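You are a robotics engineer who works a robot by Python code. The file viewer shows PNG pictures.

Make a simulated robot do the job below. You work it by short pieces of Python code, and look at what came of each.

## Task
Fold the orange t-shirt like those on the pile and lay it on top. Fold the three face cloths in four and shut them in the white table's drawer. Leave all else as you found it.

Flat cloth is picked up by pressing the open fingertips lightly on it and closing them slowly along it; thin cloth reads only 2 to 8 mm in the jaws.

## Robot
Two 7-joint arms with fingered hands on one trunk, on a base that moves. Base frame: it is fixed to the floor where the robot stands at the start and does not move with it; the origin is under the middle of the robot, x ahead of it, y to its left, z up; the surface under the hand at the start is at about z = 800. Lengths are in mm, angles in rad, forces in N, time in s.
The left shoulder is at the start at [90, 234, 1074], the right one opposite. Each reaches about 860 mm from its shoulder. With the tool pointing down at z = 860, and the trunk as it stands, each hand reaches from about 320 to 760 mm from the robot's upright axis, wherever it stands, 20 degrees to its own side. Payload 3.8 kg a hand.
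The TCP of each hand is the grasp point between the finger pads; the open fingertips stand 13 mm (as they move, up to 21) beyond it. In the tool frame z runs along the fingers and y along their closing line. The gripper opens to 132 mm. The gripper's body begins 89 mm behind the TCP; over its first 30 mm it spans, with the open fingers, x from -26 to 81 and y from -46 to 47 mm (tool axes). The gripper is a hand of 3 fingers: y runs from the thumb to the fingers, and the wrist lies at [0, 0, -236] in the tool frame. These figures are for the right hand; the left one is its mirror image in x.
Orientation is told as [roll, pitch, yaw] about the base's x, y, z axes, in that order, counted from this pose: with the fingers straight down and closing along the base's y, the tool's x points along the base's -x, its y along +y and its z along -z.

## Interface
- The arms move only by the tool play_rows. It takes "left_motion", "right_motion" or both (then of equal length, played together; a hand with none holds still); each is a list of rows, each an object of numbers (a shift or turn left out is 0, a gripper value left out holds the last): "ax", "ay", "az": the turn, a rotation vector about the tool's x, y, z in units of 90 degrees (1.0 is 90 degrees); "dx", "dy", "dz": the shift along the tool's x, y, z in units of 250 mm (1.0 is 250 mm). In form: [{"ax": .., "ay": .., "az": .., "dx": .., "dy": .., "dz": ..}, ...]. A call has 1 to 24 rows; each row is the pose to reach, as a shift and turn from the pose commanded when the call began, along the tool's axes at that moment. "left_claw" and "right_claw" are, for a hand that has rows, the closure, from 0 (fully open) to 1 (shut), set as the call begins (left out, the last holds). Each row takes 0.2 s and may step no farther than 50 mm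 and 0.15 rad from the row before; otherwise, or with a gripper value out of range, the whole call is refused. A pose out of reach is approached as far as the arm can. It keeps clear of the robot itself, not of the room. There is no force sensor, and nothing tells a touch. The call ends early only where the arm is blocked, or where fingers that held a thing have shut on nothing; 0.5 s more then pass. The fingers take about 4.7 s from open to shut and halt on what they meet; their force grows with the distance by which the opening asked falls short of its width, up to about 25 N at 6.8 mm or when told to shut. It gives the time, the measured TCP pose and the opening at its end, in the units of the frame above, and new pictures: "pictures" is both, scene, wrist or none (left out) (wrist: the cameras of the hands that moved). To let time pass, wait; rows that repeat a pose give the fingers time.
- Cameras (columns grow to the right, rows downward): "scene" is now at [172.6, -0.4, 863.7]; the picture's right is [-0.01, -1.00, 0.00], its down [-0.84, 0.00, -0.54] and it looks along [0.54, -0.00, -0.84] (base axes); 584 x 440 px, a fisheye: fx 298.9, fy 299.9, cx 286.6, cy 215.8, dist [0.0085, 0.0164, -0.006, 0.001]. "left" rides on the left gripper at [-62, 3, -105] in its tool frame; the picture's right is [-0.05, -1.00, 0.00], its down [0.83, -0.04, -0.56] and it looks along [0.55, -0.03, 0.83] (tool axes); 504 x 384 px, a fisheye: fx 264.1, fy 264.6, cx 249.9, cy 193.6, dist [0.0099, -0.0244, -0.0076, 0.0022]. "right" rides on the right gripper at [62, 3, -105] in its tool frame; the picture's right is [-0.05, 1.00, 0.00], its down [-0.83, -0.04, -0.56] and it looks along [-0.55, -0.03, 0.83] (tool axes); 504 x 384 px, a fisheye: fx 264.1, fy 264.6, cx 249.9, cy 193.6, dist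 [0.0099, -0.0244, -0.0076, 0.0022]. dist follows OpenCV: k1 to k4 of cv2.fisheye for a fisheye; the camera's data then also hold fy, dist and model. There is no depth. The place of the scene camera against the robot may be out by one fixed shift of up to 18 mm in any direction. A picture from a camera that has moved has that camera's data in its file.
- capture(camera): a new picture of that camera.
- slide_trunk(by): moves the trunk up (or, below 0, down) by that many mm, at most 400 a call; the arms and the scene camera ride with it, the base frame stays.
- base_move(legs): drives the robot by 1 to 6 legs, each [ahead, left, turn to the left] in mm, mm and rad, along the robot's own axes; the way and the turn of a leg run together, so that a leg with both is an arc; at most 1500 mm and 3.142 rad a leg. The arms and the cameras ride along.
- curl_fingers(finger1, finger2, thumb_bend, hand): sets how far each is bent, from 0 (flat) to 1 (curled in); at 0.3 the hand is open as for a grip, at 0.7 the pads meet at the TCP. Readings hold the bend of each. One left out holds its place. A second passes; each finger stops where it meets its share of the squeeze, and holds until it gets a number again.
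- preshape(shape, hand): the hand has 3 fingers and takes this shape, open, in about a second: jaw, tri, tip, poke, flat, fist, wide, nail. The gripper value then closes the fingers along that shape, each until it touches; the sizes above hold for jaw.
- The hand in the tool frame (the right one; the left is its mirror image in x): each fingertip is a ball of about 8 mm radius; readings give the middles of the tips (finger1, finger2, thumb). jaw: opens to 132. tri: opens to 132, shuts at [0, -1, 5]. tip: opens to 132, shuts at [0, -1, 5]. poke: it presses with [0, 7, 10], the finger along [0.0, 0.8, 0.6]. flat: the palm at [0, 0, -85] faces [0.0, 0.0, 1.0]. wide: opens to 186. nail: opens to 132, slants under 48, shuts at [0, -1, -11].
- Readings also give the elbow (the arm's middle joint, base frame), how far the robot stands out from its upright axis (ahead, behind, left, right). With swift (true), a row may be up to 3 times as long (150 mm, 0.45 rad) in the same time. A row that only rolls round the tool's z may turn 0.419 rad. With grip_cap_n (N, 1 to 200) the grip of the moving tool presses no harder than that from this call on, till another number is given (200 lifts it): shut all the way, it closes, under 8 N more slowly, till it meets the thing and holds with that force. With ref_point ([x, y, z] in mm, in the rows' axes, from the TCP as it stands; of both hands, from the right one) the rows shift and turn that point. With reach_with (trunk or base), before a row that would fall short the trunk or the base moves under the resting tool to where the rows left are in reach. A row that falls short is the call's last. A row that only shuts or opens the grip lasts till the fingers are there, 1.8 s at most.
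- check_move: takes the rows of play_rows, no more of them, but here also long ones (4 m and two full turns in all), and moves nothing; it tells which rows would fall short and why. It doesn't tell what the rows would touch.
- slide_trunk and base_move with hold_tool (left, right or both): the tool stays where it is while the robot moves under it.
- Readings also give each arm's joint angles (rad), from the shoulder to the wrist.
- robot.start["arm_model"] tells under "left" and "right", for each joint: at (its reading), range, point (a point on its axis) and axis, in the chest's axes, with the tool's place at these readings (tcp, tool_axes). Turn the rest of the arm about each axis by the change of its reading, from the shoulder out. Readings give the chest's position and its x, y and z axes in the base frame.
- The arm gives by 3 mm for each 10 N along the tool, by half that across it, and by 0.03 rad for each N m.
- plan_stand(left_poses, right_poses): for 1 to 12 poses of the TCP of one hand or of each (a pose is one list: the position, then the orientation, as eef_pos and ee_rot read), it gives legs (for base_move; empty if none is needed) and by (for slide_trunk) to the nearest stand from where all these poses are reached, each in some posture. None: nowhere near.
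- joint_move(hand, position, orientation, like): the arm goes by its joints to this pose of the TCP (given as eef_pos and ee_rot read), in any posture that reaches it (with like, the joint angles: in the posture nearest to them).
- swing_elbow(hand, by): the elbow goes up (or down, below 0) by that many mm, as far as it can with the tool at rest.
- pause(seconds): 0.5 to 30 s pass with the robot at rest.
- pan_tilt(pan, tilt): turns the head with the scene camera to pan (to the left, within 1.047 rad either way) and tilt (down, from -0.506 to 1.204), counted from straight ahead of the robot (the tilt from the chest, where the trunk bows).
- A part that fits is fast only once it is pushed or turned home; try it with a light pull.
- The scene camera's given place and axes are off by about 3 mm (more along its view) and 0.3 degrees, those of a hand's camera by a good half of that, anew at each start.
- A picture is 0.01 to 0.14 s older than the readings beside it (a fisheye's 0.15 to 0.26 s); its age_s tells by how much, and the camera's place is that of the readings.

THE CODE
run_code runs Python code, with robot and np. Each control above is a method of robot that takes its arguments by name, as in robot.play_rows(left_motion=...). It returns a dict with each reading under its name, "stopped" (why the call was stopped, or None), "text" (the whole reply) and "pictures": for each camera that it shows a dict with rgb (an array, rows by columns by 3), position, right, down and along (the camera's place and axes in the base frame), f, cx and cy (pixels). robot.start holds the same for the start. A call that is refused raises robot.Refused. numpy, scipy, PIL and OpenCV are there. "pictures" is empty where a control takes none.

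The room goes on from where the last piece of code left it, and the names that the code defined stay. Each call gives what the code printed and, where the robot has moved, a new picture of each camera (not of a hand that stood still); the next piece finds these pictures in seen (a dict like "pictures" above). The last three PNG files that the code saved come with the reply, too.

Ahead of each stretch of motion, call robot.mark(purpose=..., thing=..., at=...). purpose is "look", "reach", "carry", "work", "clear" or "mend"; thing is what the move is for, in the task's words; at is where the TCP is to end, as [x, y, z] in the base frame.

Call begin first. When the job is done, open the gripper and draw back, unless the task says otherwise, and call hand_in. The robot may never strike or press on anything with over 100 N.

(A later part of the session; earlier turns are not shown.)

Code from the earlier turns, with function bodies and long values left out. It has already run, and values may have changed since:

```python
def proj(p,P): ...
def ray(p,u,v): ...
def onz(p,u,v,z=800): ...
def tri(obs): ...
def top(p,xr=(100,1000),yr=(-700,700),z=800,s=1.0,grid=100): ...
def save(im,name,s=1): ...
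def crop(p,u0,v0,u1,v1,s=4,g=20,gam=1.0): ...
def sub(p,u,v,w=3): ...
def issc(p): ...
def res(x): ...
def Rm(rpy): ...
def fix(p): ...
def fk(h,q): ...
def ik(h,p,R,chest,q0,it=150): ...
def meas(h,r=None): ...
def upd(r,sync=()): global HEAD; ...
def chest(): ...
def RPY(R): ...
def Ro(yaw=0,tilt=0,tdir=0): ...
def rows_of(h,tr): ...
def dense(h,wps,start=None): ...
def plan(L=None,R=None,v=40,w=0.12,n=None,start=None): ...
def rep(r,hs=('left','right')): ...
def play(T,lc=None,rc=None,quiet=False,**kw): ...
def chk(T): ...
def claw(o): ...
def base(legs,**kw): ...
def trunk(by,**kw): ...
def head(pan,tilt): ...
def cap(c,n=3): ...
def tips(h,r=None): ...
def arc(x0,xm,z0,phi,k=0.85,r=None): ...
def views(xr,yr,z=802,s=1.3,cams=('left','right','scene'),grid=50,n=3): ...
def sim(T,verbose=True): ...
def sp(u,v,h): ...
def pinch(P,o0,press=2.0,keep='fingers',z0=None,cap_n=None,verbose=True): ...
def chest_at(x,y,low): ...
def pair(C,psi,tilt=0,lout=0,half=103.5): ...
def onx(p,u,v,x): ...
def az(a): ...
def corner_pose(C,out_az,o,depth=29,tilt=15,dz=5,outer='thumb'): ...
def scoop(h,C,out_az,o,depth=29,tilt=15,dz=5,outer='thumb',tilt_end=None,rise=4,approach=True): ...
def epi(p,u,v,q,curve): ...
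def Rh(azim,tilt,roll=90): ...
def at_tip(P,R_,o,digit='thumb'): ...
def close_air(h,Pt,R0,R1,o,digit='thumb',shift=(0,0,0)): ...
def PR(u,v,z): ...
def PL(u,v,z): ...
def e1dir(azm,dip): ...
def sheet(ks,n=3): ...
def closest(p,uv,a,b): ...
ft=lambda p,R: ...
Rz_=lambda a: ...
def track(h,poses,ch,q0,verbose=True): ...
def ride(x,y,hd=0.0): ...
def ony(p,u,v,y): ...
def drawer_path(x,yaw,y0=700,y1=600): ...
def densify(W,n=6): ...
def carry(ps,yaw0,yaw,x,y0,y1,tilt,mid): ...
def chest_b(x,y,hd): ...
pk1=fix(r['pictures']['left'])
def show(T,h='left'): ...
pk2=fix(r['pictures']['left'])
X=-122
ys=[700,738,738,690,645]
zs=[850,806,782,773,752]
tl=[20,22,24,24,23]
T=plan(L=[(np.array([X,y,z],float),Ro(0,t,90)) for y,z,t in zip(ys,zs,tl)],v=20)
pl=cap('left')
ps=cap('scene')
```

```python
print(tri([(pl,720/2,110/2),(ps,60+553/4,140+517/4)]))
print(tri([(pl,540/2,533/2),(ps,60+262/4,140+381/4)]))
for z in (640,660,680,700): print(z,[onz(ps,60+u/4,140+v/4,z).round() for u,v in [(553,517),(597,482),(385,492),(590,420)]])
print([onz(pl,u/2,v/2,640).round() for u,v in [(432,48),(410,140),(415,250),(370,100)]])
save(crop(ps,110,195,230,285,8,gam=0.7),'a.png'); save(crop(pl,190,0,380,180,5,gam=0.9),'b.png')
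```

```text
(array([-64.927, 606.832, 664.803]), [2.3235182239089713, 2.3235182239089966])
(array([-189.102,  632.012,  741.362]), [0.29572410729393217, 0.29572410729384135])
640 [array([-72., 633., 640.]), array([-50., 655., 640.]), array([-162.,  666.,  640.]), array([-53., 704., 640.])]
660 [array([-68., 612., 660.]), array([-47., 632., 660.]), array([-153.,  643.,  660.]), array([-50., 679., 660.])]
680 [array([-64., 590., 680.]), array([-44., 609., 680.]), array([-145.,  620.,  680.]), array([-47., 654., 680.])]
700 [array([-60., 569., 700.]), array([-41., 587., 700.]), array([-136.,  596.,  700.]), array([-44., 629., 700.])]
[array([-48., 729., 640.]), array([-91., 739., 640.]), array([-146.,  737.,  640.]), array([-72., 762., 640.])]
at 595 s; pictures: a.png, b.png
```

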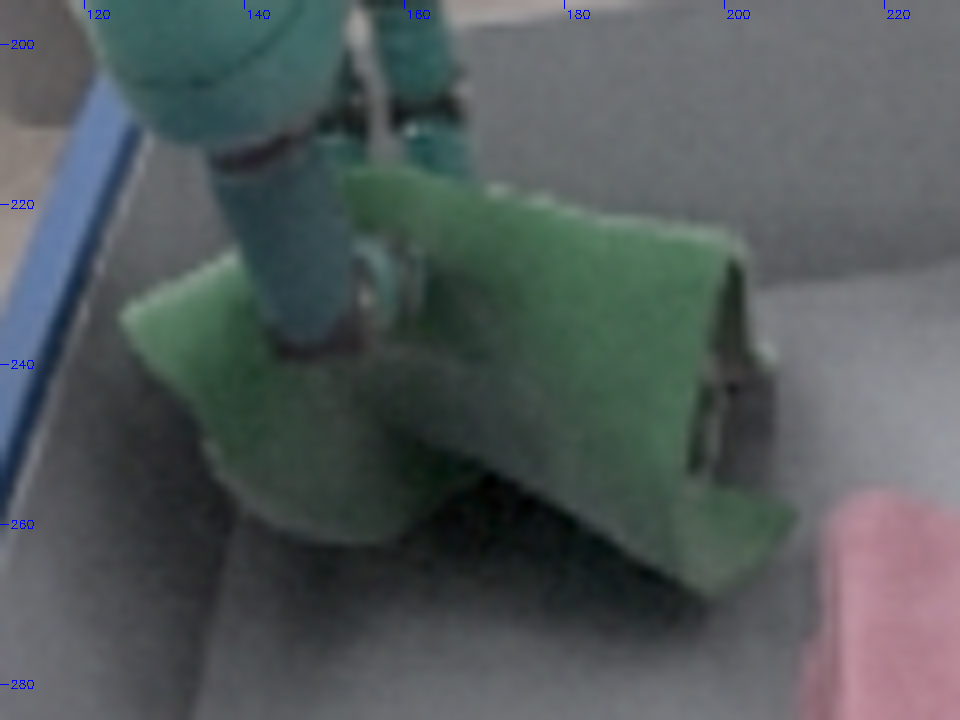

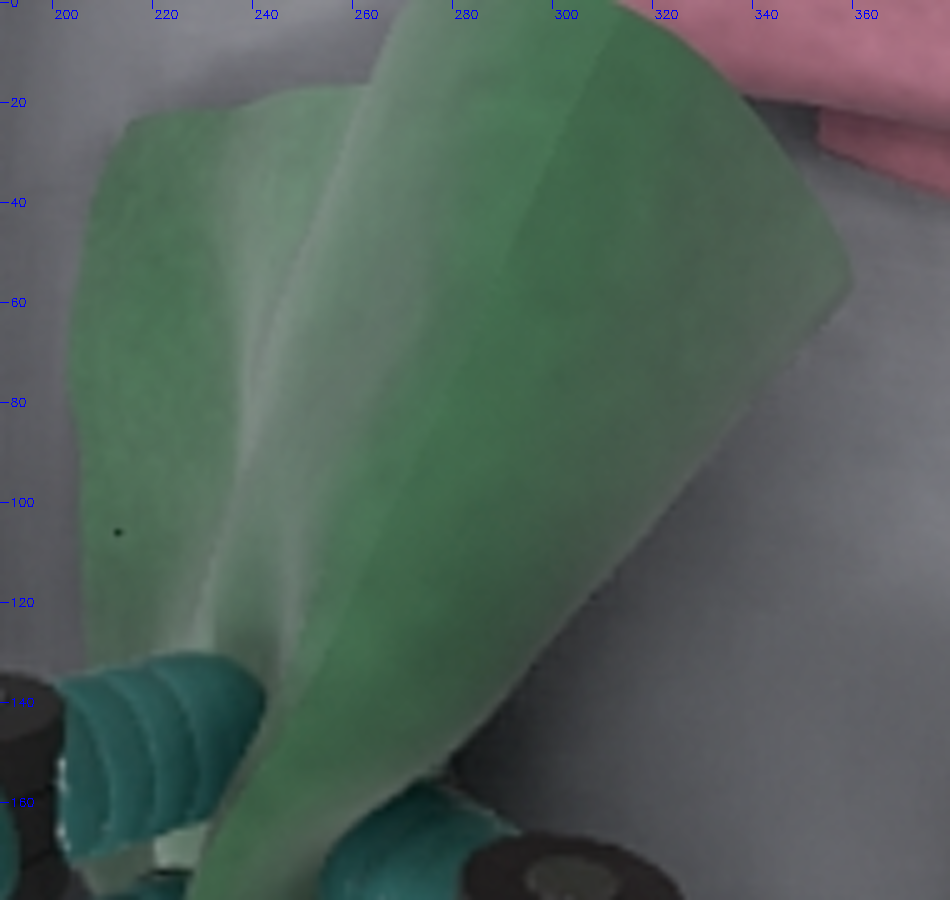

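```python
T=plan(L=[(np.array([X,610,740.]),Ro(-2,24,90)),(np.array([X,580,718.]),Ro(-4,25,90))],v=18)
print(len(T['left']),sim(T)); chk(T)
r=play(T)
pl=cap('left'); ps=cap('scene')
save(pl['rgb'],'a.png',2); save(crop(ps,100,210,240,320,7,gam=0.7),'b.png')
```

```text
left err 0.2 margins [1.83 0.9  1.04 0.34 0.14 0.94 2.02] q4 2.08 2.17 elbow z 1157
6 True
every row is in reach
left fingertips at the last pose, as now bent (base frame): [[-109.0, 591.0, 719.0], [-133.0, 593.0, 719.0], [-122.0, 573.0, 712.0]]
t=597.1 stopped=None
 left: [-121.8  579.4  719.5] err [ 0.2 -0.6  1.5] roterr [-0.1 -0.2  0.2] open 8.1 q [ 0.72  1.52 -1.58  2.16 -2.72  1.06 -0.8 ] elbow [-297.0, 568.0, 1160.1]
at 597 s; pictures: scene, left, a.png, b.png
```

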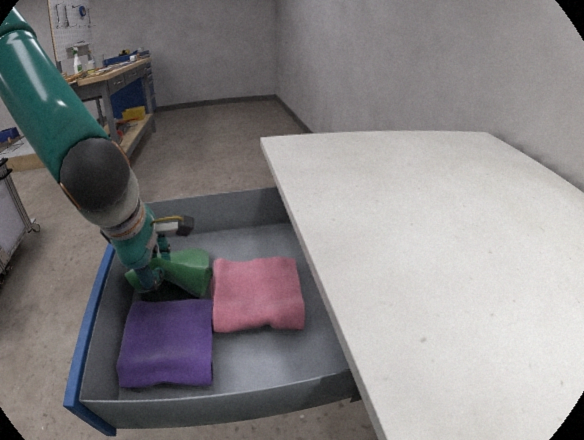

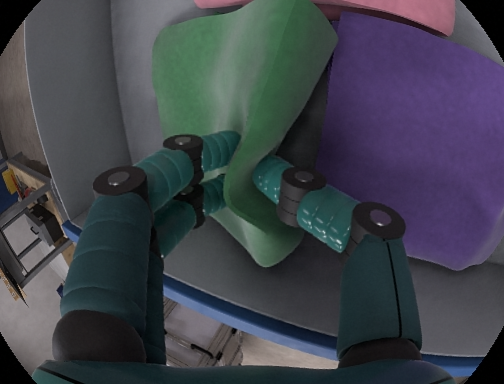

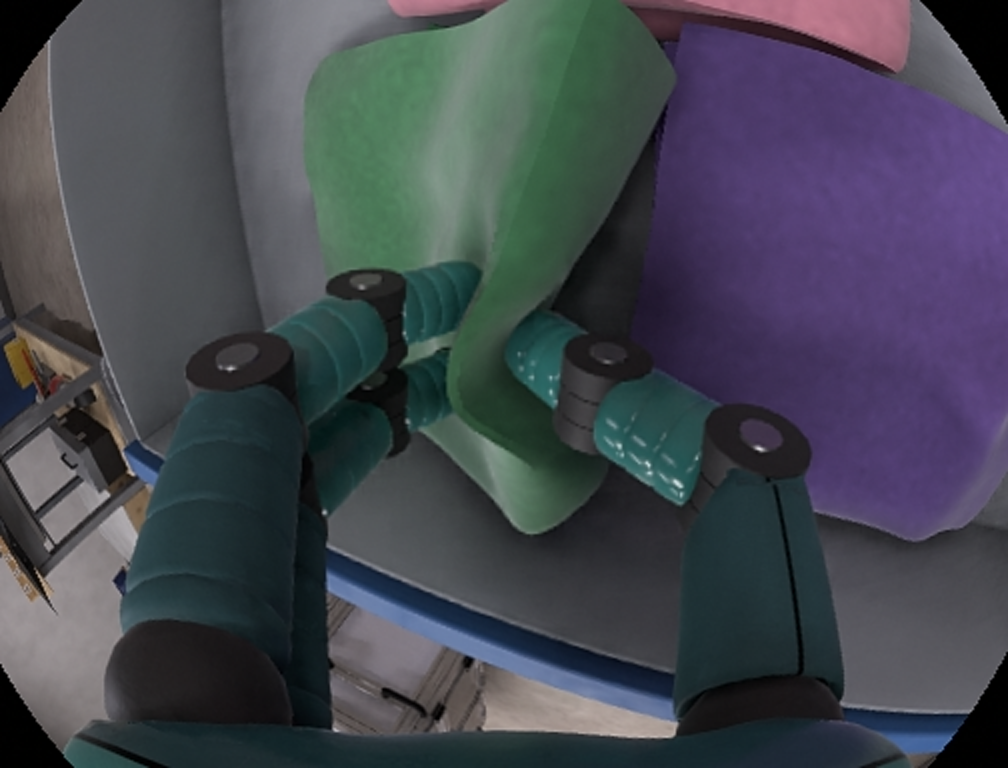

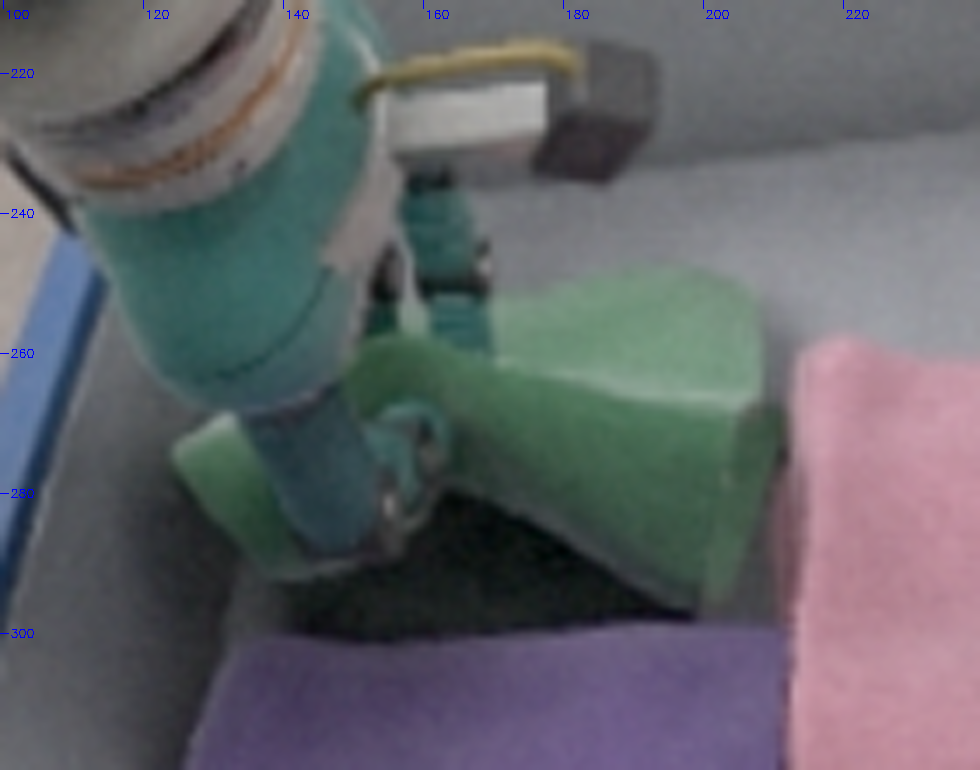

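```python
print('bulge',tri([(pl,677/2,75/2),(ps,200,297)]))
print('upper end',[onz(pl,u/2,v/2,648).round() for u,v in [(345,48),(312,80),(305,130),(325,265),(460,28)]])
print('scene',[onz(ps,u,v,648).round() for u,v in [(193,248),(207,253),(208,266),(170,253)]], onz(ps,211.5,270,638).round())
print('-x top',tri([(pl,535/2,533/2),(ps,124,275)]))
print('-x low',[onz(ps,139,292,z).round() for z in (640,660,680)],onz(pl,607/2,465/2,680).round())
save(crop(pl,140,0,360,170,5),'a.png'); save(crop(ps,160,235,230,310,12,gam=0.8),'b.png')
```

```text
bulge (array([-61.418, 551.527, 657.347]), [5.091441906170609, 5.091441906170628])
upper end [array([-43., 677., 648.]), array([-55., 696., 648.]), array([-76., 702., 648.]), array([-139.,  701.,  648.]), array([-42., 626., 648.])]
scene [array([-84., 696., 648.]), array([-54., 674., 648.]), array([-52., 635., 648.]), array([-133.,  689.,  648.])] [-47. 634. 638.]
-x top (array([-193.01 ,  573.361,  706.302]), [0.546648853049086, 0.5466488530490725])
-x low [array([-190.,  594.,  640.]), array([-180.,  574.,  660.]), array([-170.,  555.,  680.])] [-180.  558.  680.]
at 597 s; pictures: a.png, b.png
```

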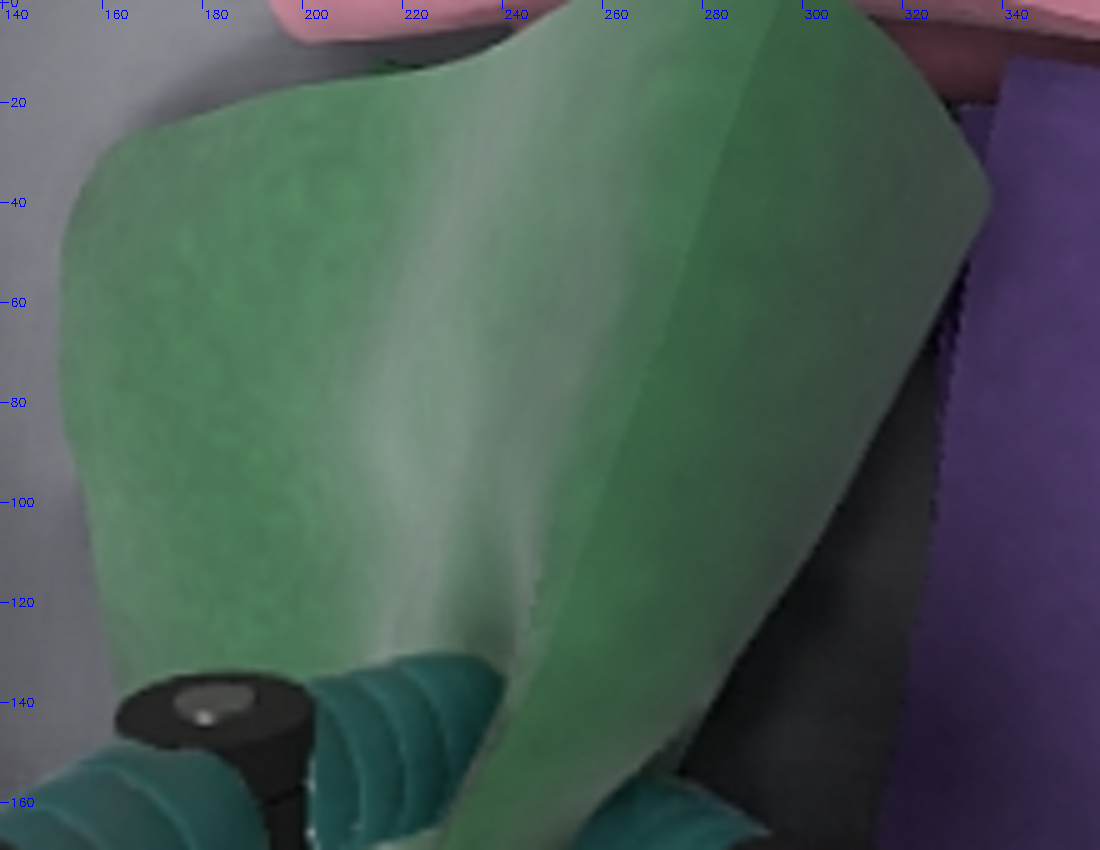

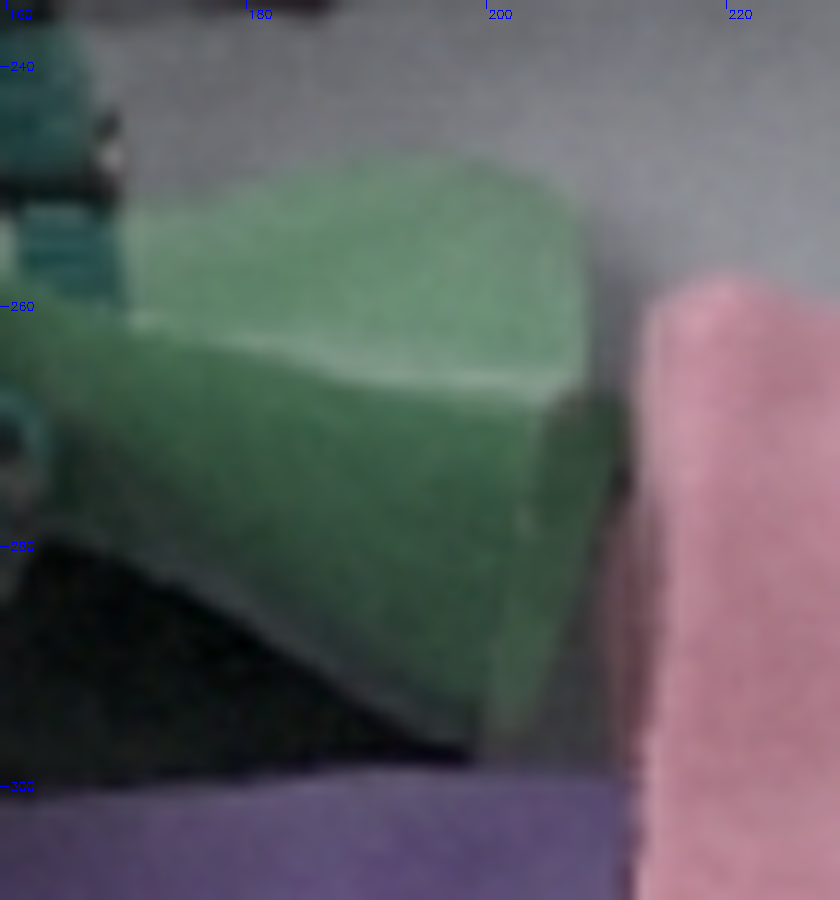

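```python
T=plan(L=[(np.array([X,545,709.]),Ro(-5,23,90)),(np.array([X,515,694.]),Ro(-5,21,90))],v=16)
print(len(T['left']),sim(T)); chk(T)
r=play(T)
pl=cap('left'); ps=cap('scene')
save(pl['rgb'],'a.png',2); save(crop(ps,100,230,240,350,7,gam=0.7),'b.png')
```

```text
left err 0.2 margins [1.82 1.05 0.96 0.3  0.08 0.86 2.2 ] q4 2.16 2.22 elbow z 1125
7 True
every row is in reach
left fingertips at the last pose, as now bent (base frame): [[-109.0, 526.0, 694.0], [-133.0, 528.0, 695.0], [-122.0, 507.0, 689.0]]
t=598.9 stopped=None
 left: [-122.2  515.2  695.7] err [-0.2  0.2  1.7] roterr [0.2 0.1 0. ] open 8.1 q [ 0.66  1.42 -1.59  2.22 -2.78  1.16 -0.73] elbow [-287.0, 566.1, 1124.1]
at 599 s; pictures: scene, left, a.png, b.png
```

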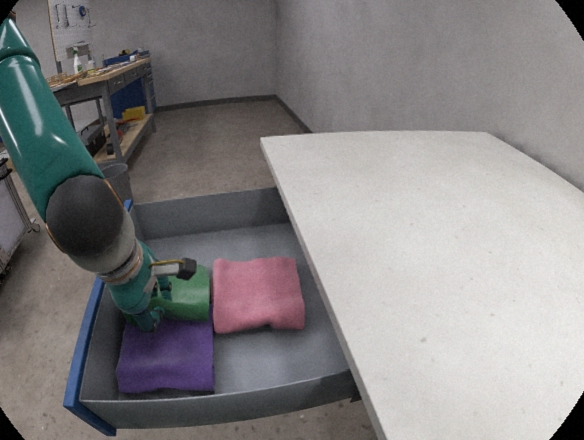

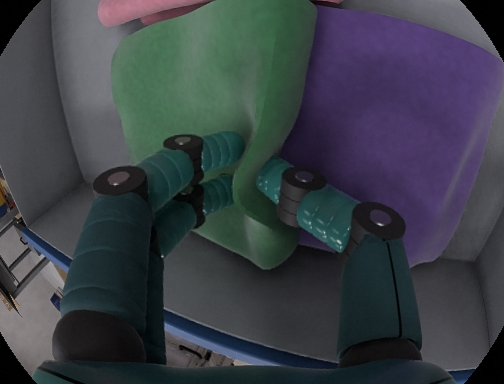

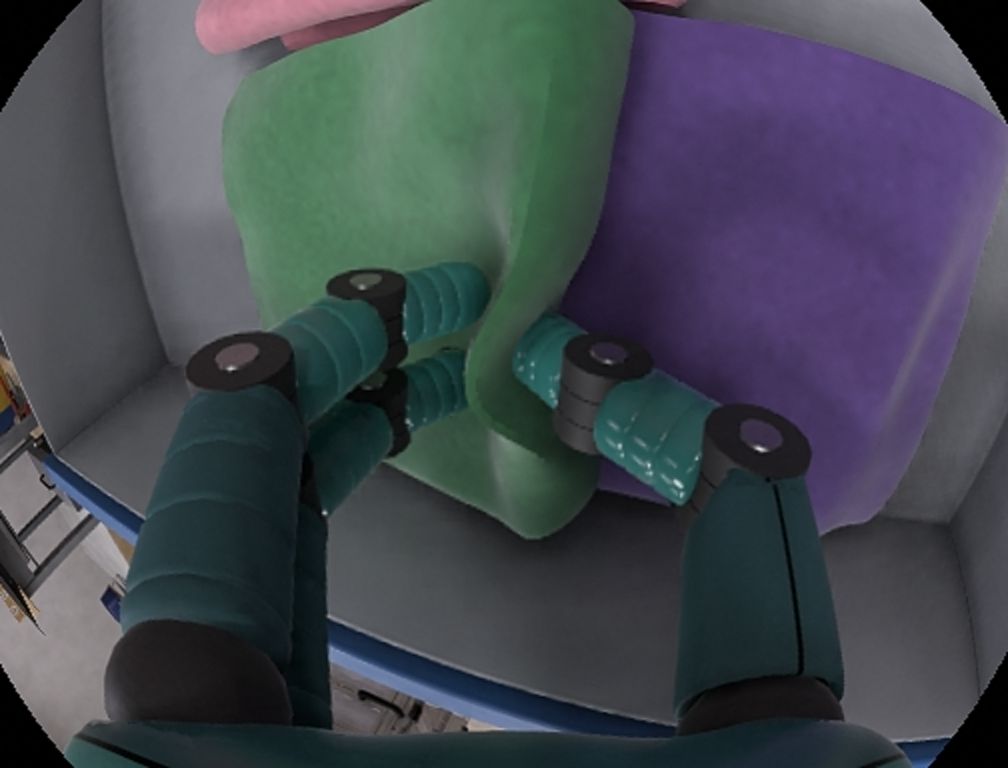

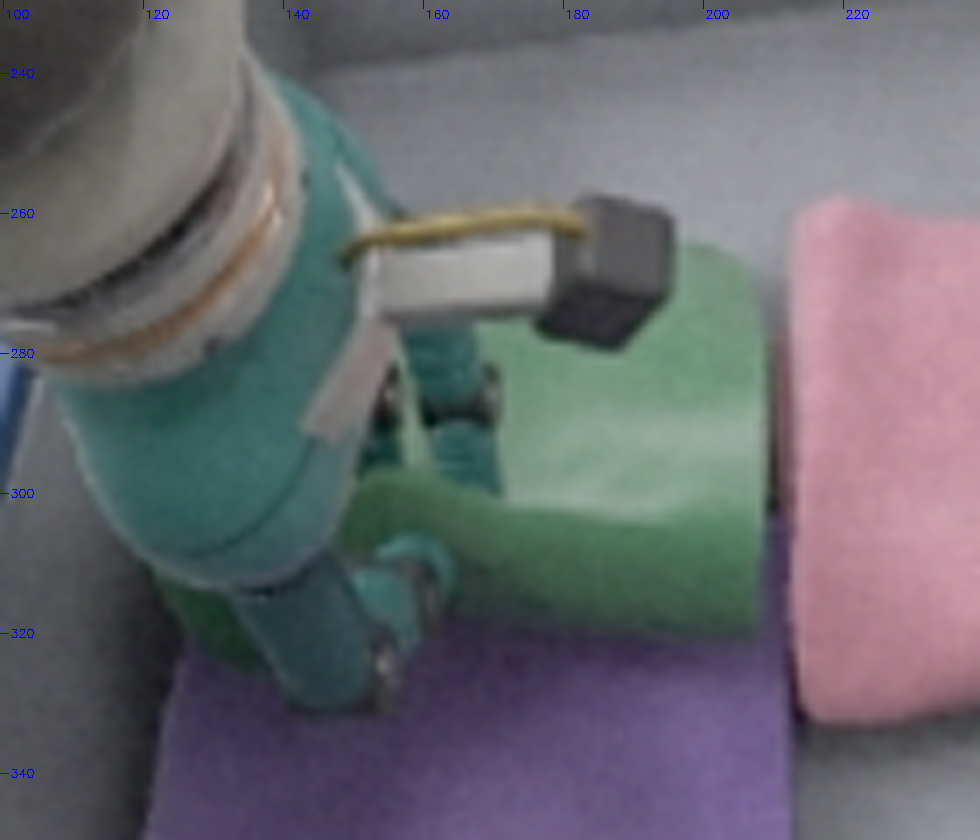

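```python
R1=Ro(-4,20,90)
r=play(plan(L=[(np.array([X,503,679.]),R1)],v=10))
robot.mark(purpose='clear',thing='green face cloth',at=[X,503,720])
tr=[(np.array([X,503+dy,679+dz],float),R1) for dy,dz in [(0,2),(-1,4),(-2,6),(-3,8),(-3,10),(-3,11),(-3,12)]]
r=play({'left':tr},lc=claw(38))
pl=cap('left'); save(pl['rgb'],'a.png',2)
```

```text
t=600.0 stopped=None
 left: [-121.3  502.7  680.7] err [ 0.7 -0.3  1.7] roterr [-0.1  0.2 -0.1] open 8.1 q [ 0.64  1.37 -1.59  2.19 -2.79  1.15 -0.71] elbow [-283.1, 564.0, 1110.0]
t=601.7 stopped=None
 left: [-122.1  499.9  692. ] err [-0.1 -0.1  1. ] roterr [-0.1  0.2 -0.2] open 38.1 q [ 0.64  1.4  -1.58  2.24 -2.78  1.17 -0.71] elbow [-285.8, 565.3, 1118.0]
at 602 s; pictures: scene, left, a.png
```

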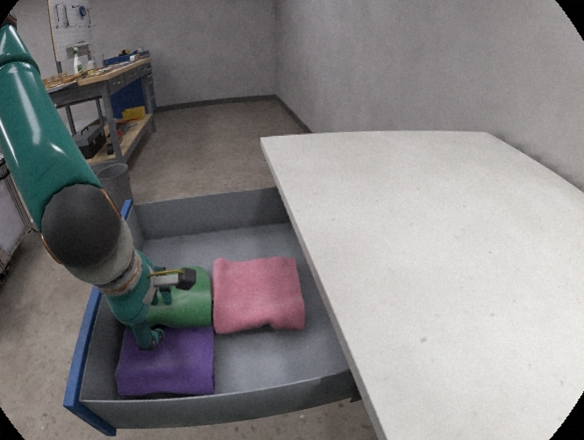

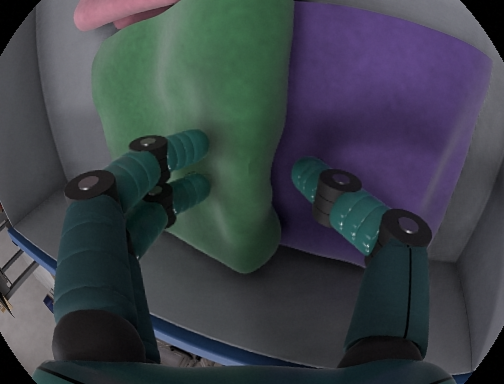

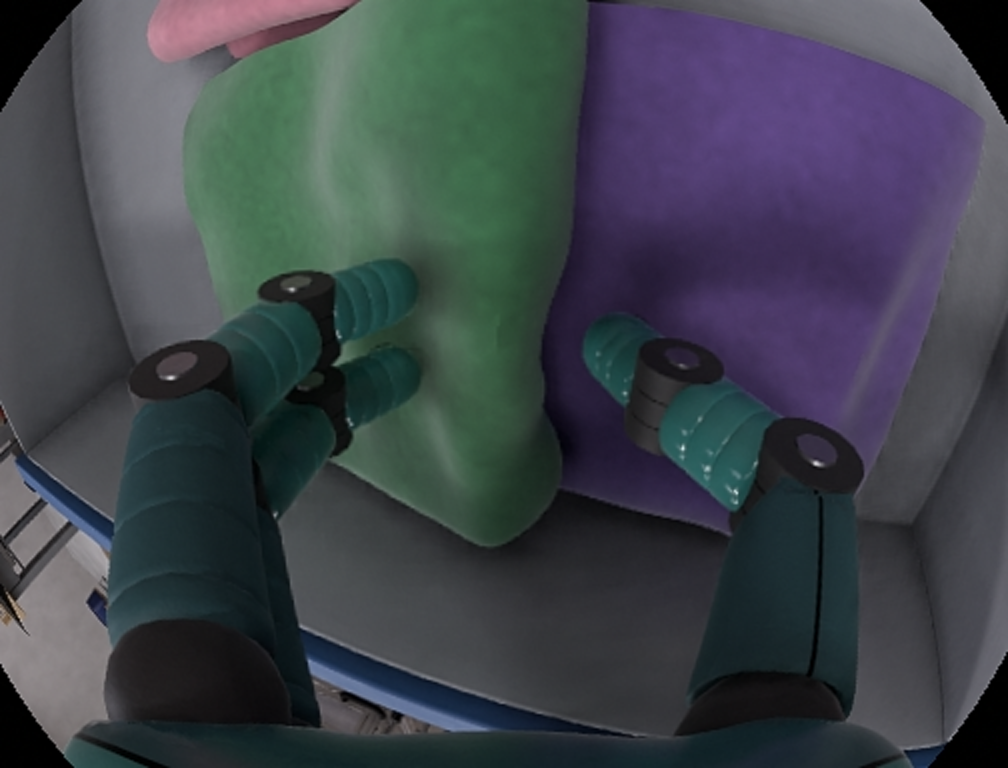

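```python
W=[(np.array([X,500,735.]),Ro(0,16,90)),(np.array([-110,590,770.]),Ro(25,8,90)),(np.array([-95,672,750.]),Ro(60,0,0))]
T=plan(L=W,v=35); print(len(T['left']),sim(T)); 
if 'every row' in chk(T)['text']:
    robot.mark(purpose='mend',thing='green face cloth',at=[-95,672,750])
    r=play(T)
    pl=cap('left'); ps=cap('scene')
    save(pl['rgb'],'a.png',2); save(crop(ps,100,220,320,410,5,gam=0.8),'b.png')
```

```text
left err 0.3 margins [1.8  0.85 0.99 0.16 0.11 0.85 2.12] q4 1.61 2.35 elbow z 1127
13 True
every row is in reach
left fingertips at the last pose, as now bent (base frame): [[-112.0, 696.0, 746.0], [-124.0, 675.0, 746.0], [-70.0, 658.0, 747.0]]
t=604.7 stopped=None
 left: [-94.3 671.7 750.8] err [ 0.7 -0.3  0.8] roterr [ 0.1  0.1 -0. ] open 37.8 q [ 0.85  1.58 -1.44  1.61 -1.5   0.82 -0.87] elbow [-288.9, 571.1, 1190.0]
at 605 s; pictures: scene, left, a.png, b.png
```

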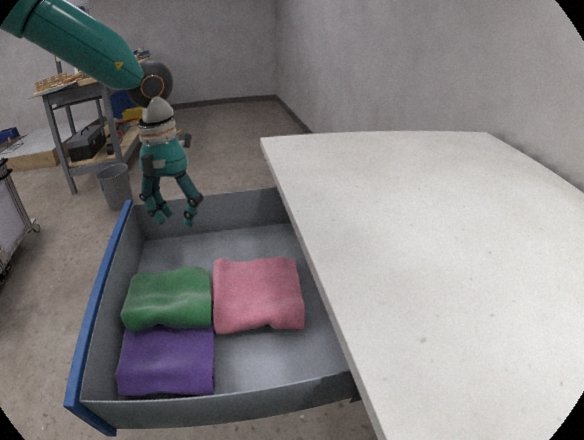

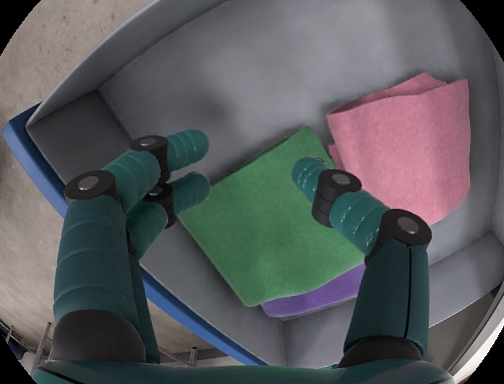

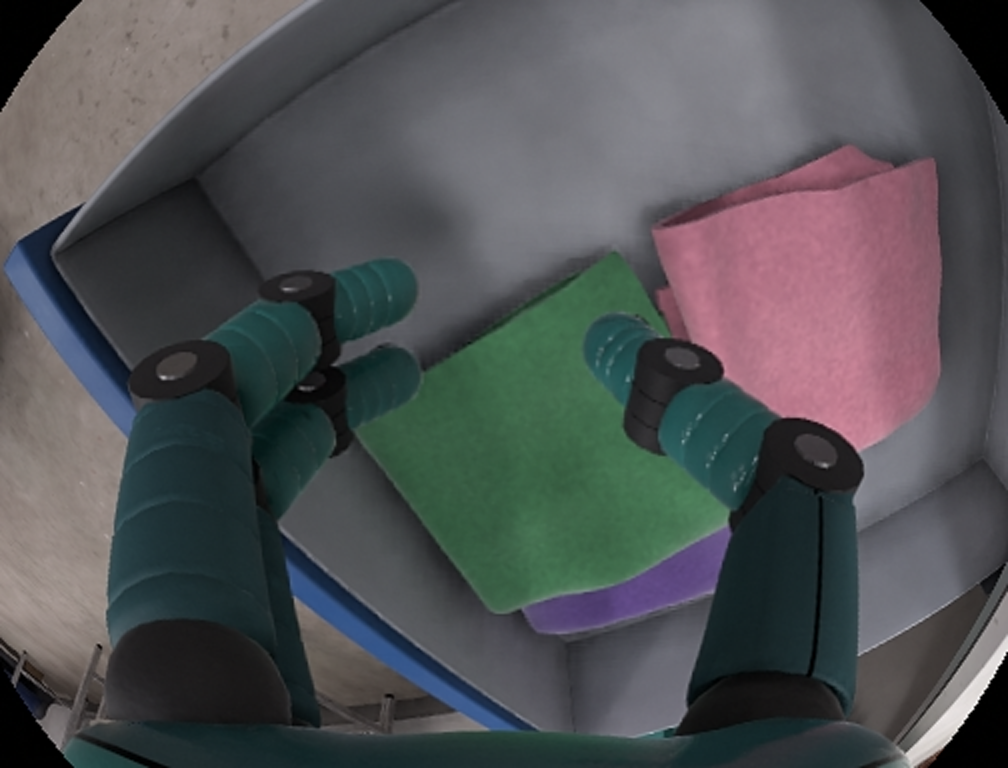

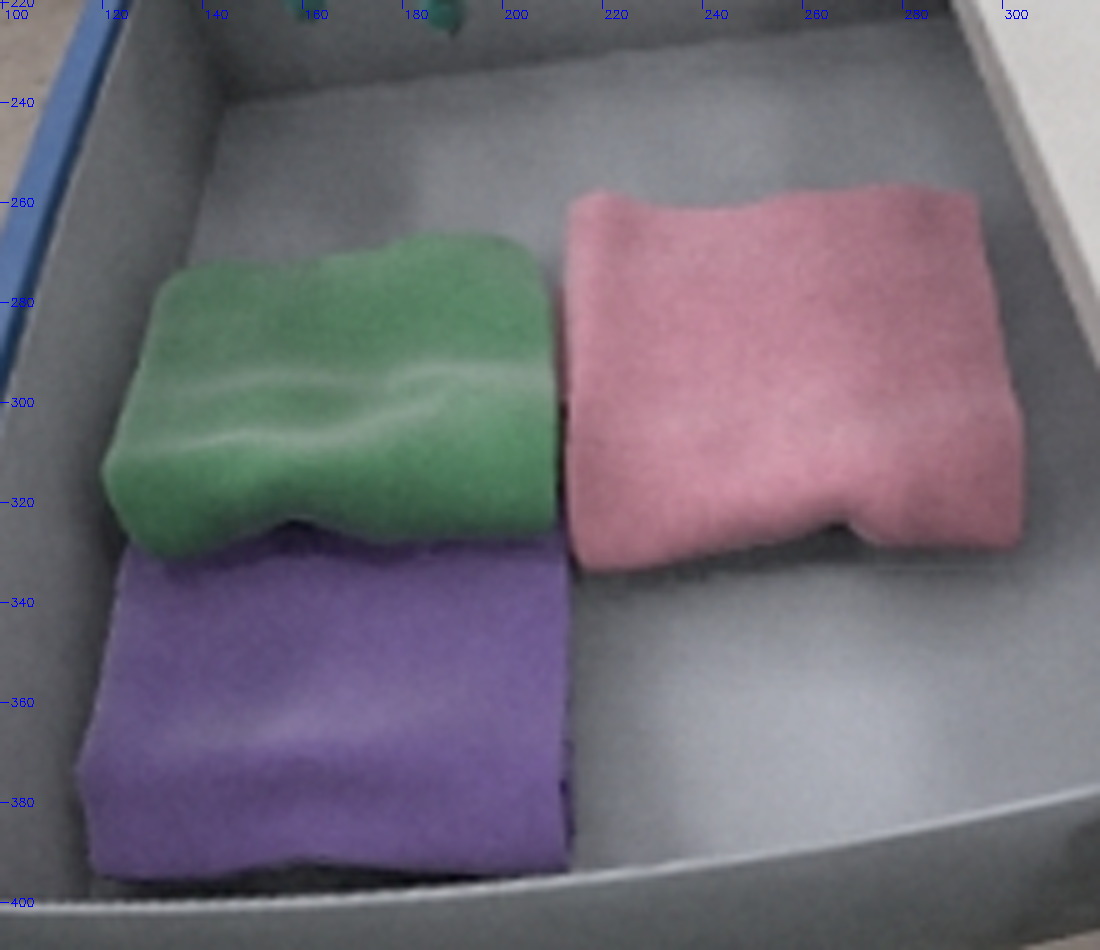

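```python
pl=cap('left',5)
save(crop(pl,160,100,350,240,6,gam=0.7),'a.png'); save(crop(pl,310,55,490,240,6,gam=0.8),'b.png')
save(top(pl,xr=(-230,150),yr=(330,720),z=648,s=2.4,grid=50),'c.png')
print('pink top corner',tri([(pl,935/2,158/2),(ps,294.5,259)]))
for z in (636,645,655): print(z,'pink 2nd',onz(pl,850/2,147/2,z).round(),'green corner',onz(pl,616/2,252/2,z).round(),'pink low',onz(pl,657/2,290/2,z).round())
```

```text
pink top corner (array([119.113, 625.903, 647.452]), [2.865719913177907, 2.865719913177903])
636 pink 2nd [ 74. 642. 636.] green corner [-55. 637. 636.] pink low [-44. 611. 636.]
645 pink 2nd [ 68. 645. 645.] green corner [-55. 640. 645.] pink low [-45. 616. 645.]
655 pink 2nd [ 62. 649. 655.] green corner [-56. 644. 655.] pink low [-46. 621. 655.]
at 605 s; pictures: a.png, b.png, c.png
```

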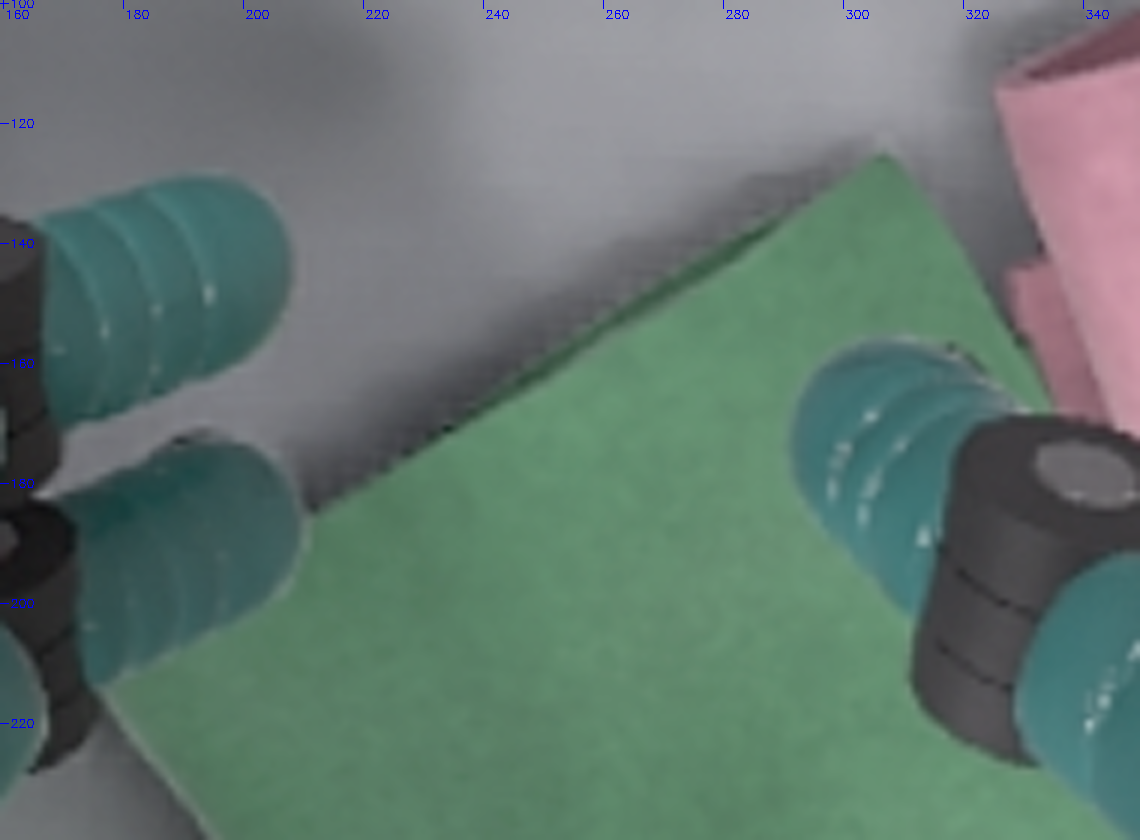

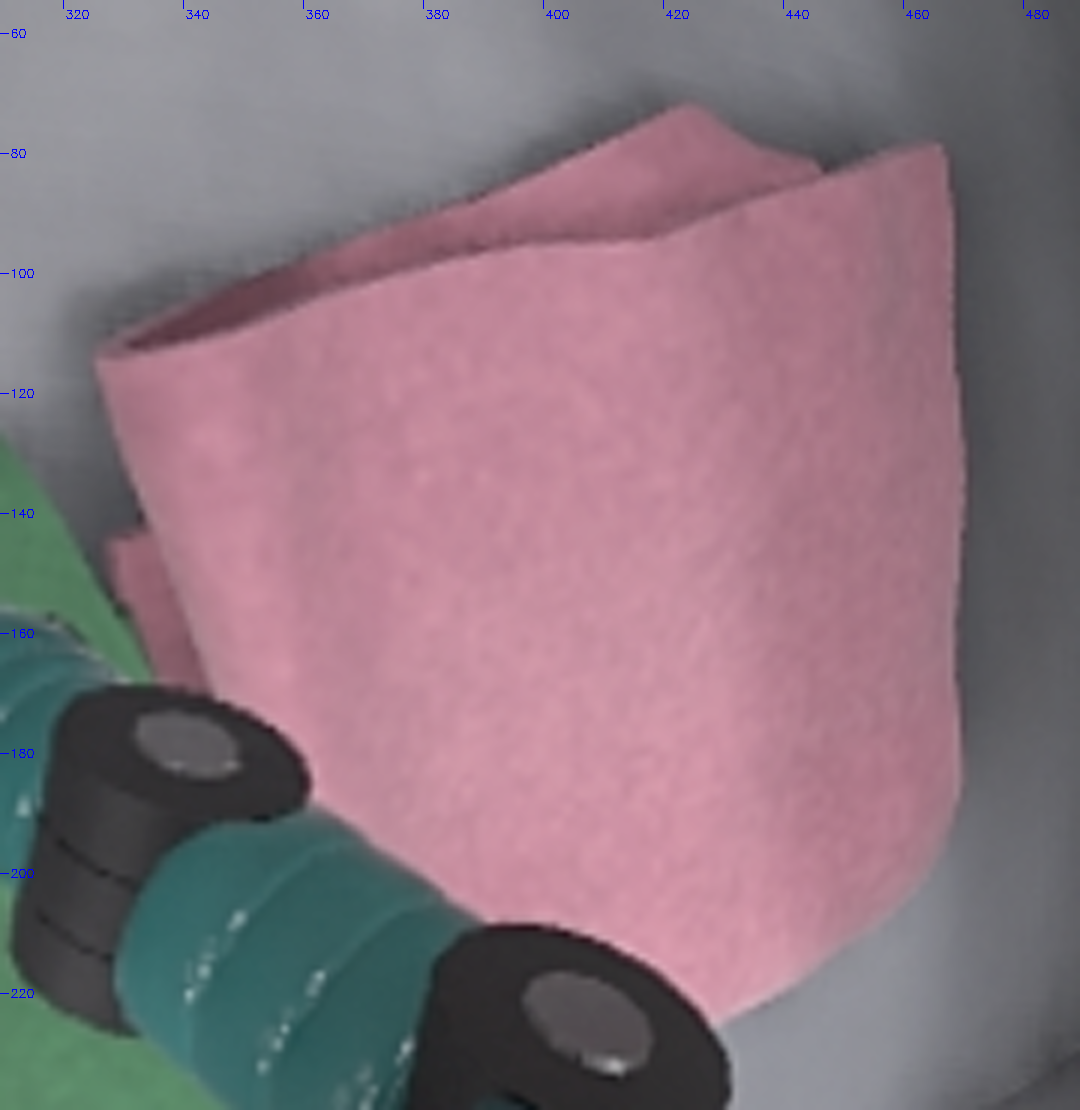

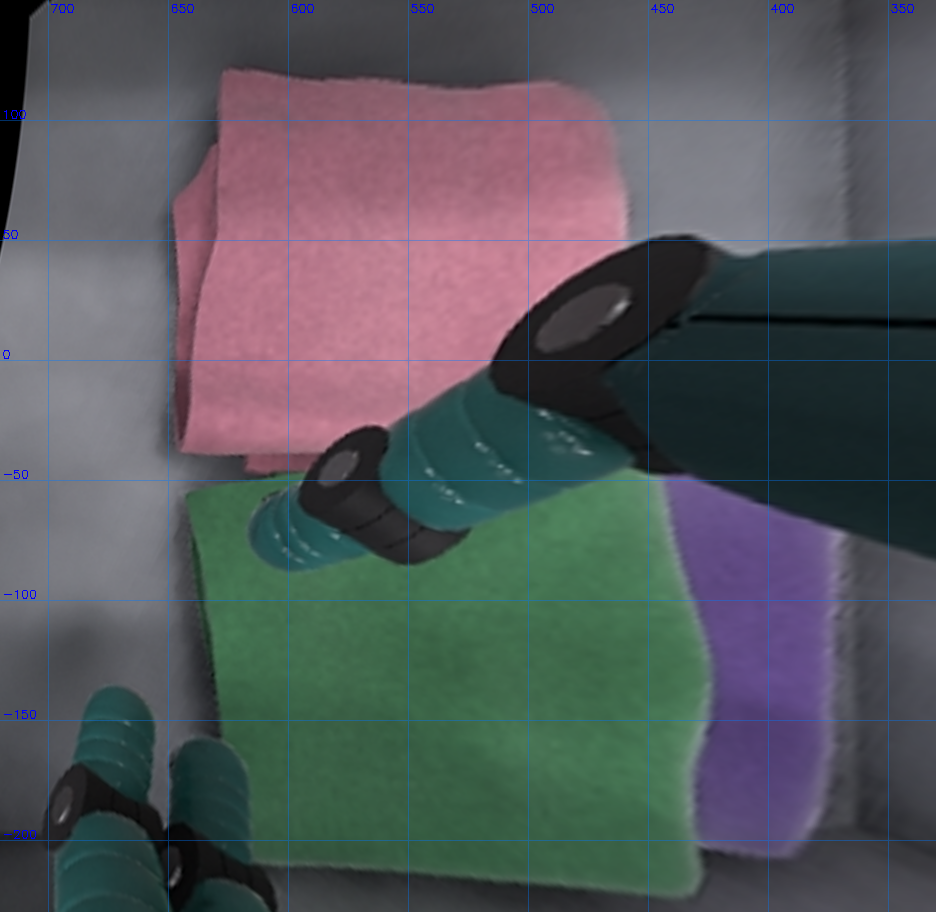

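```python
plG=pl
print('purple fold corner',tri([(pk2,711/2,177/2),(ps,213,378)]))
for z in (640,650,660): print(z,onz(pk2,400/2,132/2,z).round(),onz(pk2,711/2,177/2,z).round(),onz(pk2,395/2,160/2,z).round())
print('floor corner far-front',tri([(plG,196/2,179/2),(ps,144.5,240)]))
print('green corner',[onz(plG,616/2,252/2,z).round() for z in (638,645)],'green -x end',[onz(plG,354/2,428/2,z).round() for z in (645,660)])
print('green fold -x',tri([(plG,497/2,612/2),(ps,120.5,313)]))
print('pink 2nd via pk1',[onz(pk1,698/2,160/2,z).round() for z in (640,648)])
print('pink 2nd tri',tri([(pk1,697/2,158/2),(plG,425,72)]))
print('pink top tri',tri([(pk1,701/2,254/2),(plG,466.5,79)]))
print('pink loop tri',tri([(pk1,668/2,30/2),(plG,326,113)]))
print('pink low tri',tri([(pk1,612/2,32/2),(plG,328,145)]))
save(crop(pk1,200,0,370,170,6,gam=0.9),'a.png'); save(crop(pk2,170,40,370,220,5,gam=0.7),'b.png')
```

```text
purple fold corner (array([-52.468, 398.92 , 652.507]), [0.3054436431266235, 0.30544364312659894])
640 [-44. 559. 640.] [-54. 395. 640.] [-60. 562. 640.]
650 [-43. 556. 650.] [-53. 398. 650.] [-58. 559. 650.]
660 [-42. 554. 660.] [-51. 401. 660.] [-56. 556. 660.]
floor corner far-front (array([-206.06 ,  761.812,  635.769]), [0.8327086470670564, 0.8327086470671105])
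green corner [array([-55., 638., 638.]), array([-55., 640., 645.])] green -x end [array([-210.,  614.,  645.]), array([-200.,  622.,  660.])]
green fold -x (array([-186.775,  498.084,  695.894]), [1.780362376544596, 1.7803623765446646])
pink 2nd via pk1 [array([ 61., 650., 640.]), array([ 58., 646., 648.])]
pink 2nd tri (array([ 60.73 , 647.443, 648.87 ]), [4.644865471072771, 4.644865471072845])
pink top tri (array([122.176, 627.184, 648.981]), [1.873329206923643, 1.8733292069237693])
pink loop tri (array([-36.03 , 649.58 , 657.126]), [2.2897993075295084, 2.289799307529528])
pink low tri (array([-43.844, 616.981, 646.478]), [1.5166181501969511, 1.5166181501969576])
at 605 s; pictures: a.png, b.png
```

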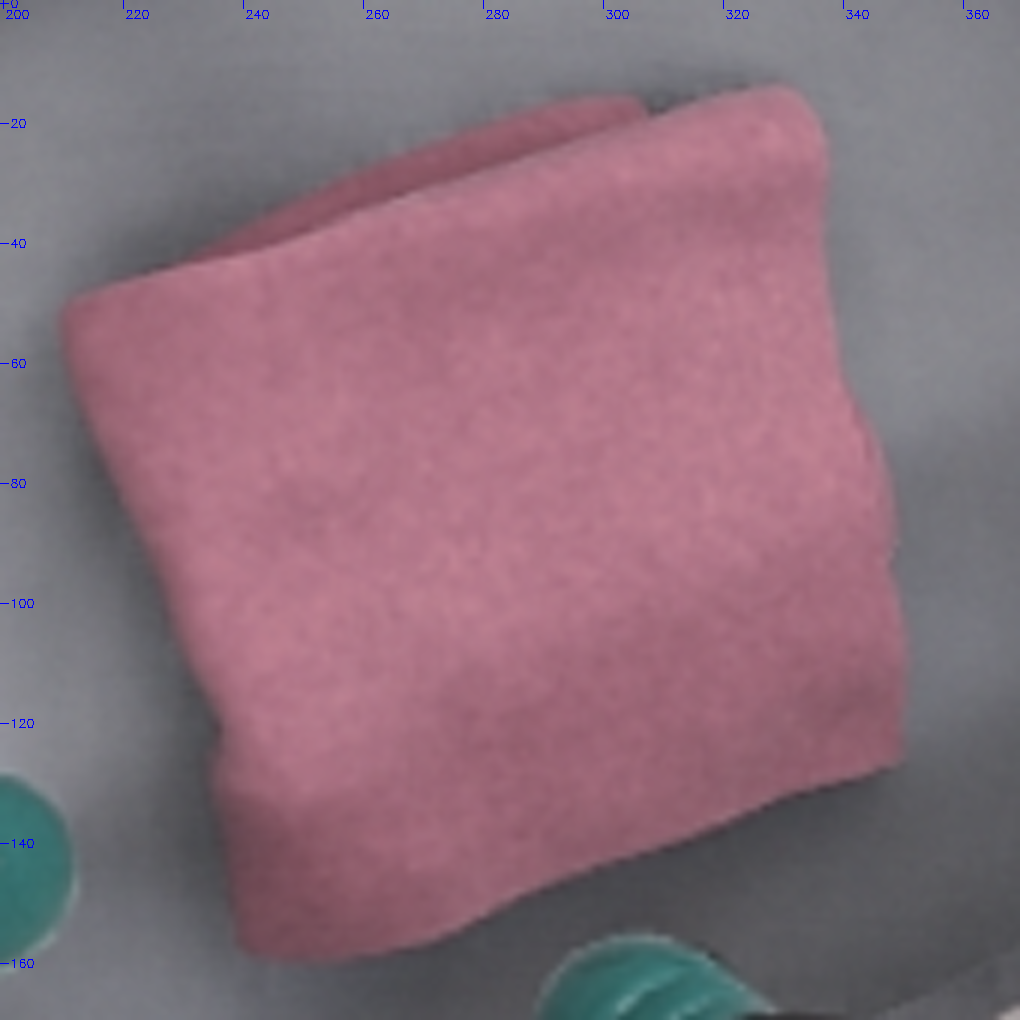

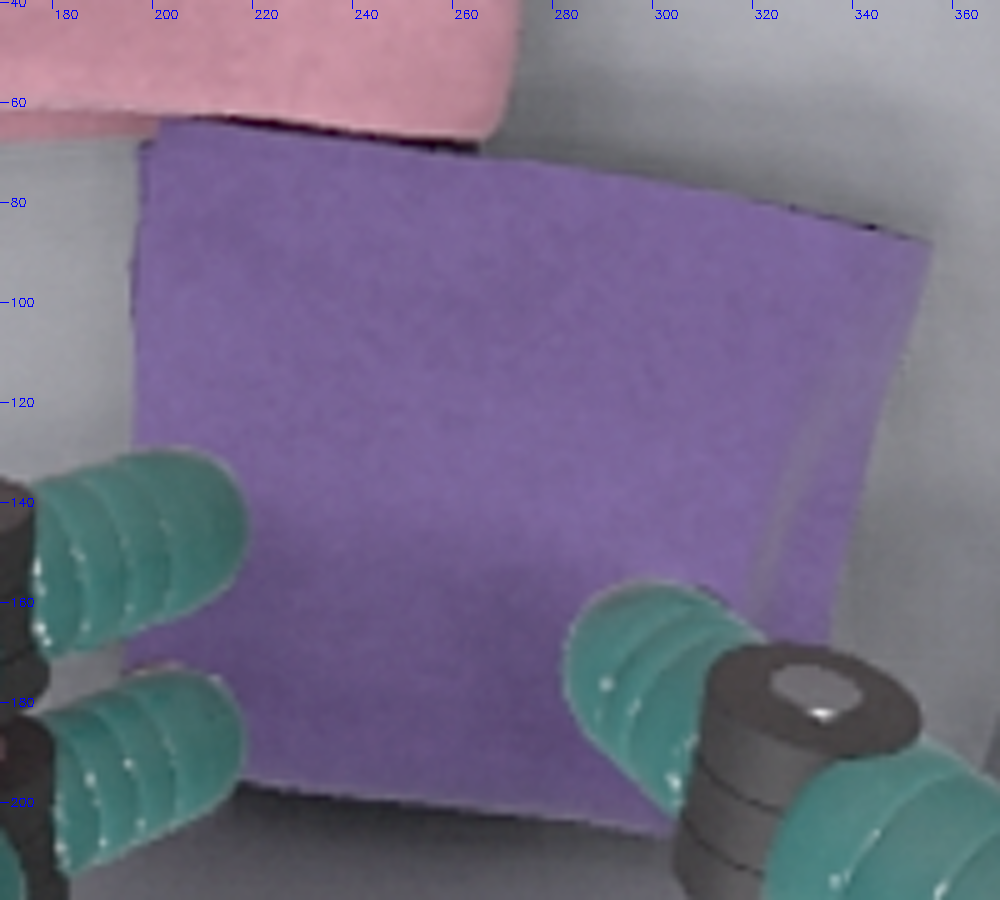

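```python
psG=ps
def tang(p,u,v):
    o=np.array(p['position']); d=ray(p,u,v); d=np.array(d if not isinstance(d,tuple) else d[-1]); return o,d
for nm,p,uv in [('scene +x',psG,(205,327.5)),('scene mid',psG,(180,328)),('scene -x',psG,(135,331)),('wrist mid',plG,(330,282)),('wrist +x',plG,(362,264)),('wrist -x',plG,(262,302))]:
    print(nm,[onz(p,*uv,z).round() for z in (660,675,690)])
```

```text
scene +x [array([-59., 484., 660.]), array([-56., 473., 675.]), array([-54., 462., 690.])]
scene mid [array([-99., 488., 660.]), array([-95., 477., 675.]), array([-91., 466., 690.])]
scene -x [array([-176.,  489.,  660.]), array([-169.,  478.,  675.]), array([-162.,  467.,  690.])]
wrist mid [array([-97., 446., 660.]), array([-95., 468., 675.]), array([-92., 489., 690.])]
wrist +x [array([-52., 458., 660.]), array([-53., 479., 675.]), array([-54., 499., 690.])]
wrist -x [array([-191.,  449.,  660.]), array([-181.,  470.,  675.]), array([-171.,  492.,  690.])]
at 605 s; pictures: none, as the robot has not moved
```

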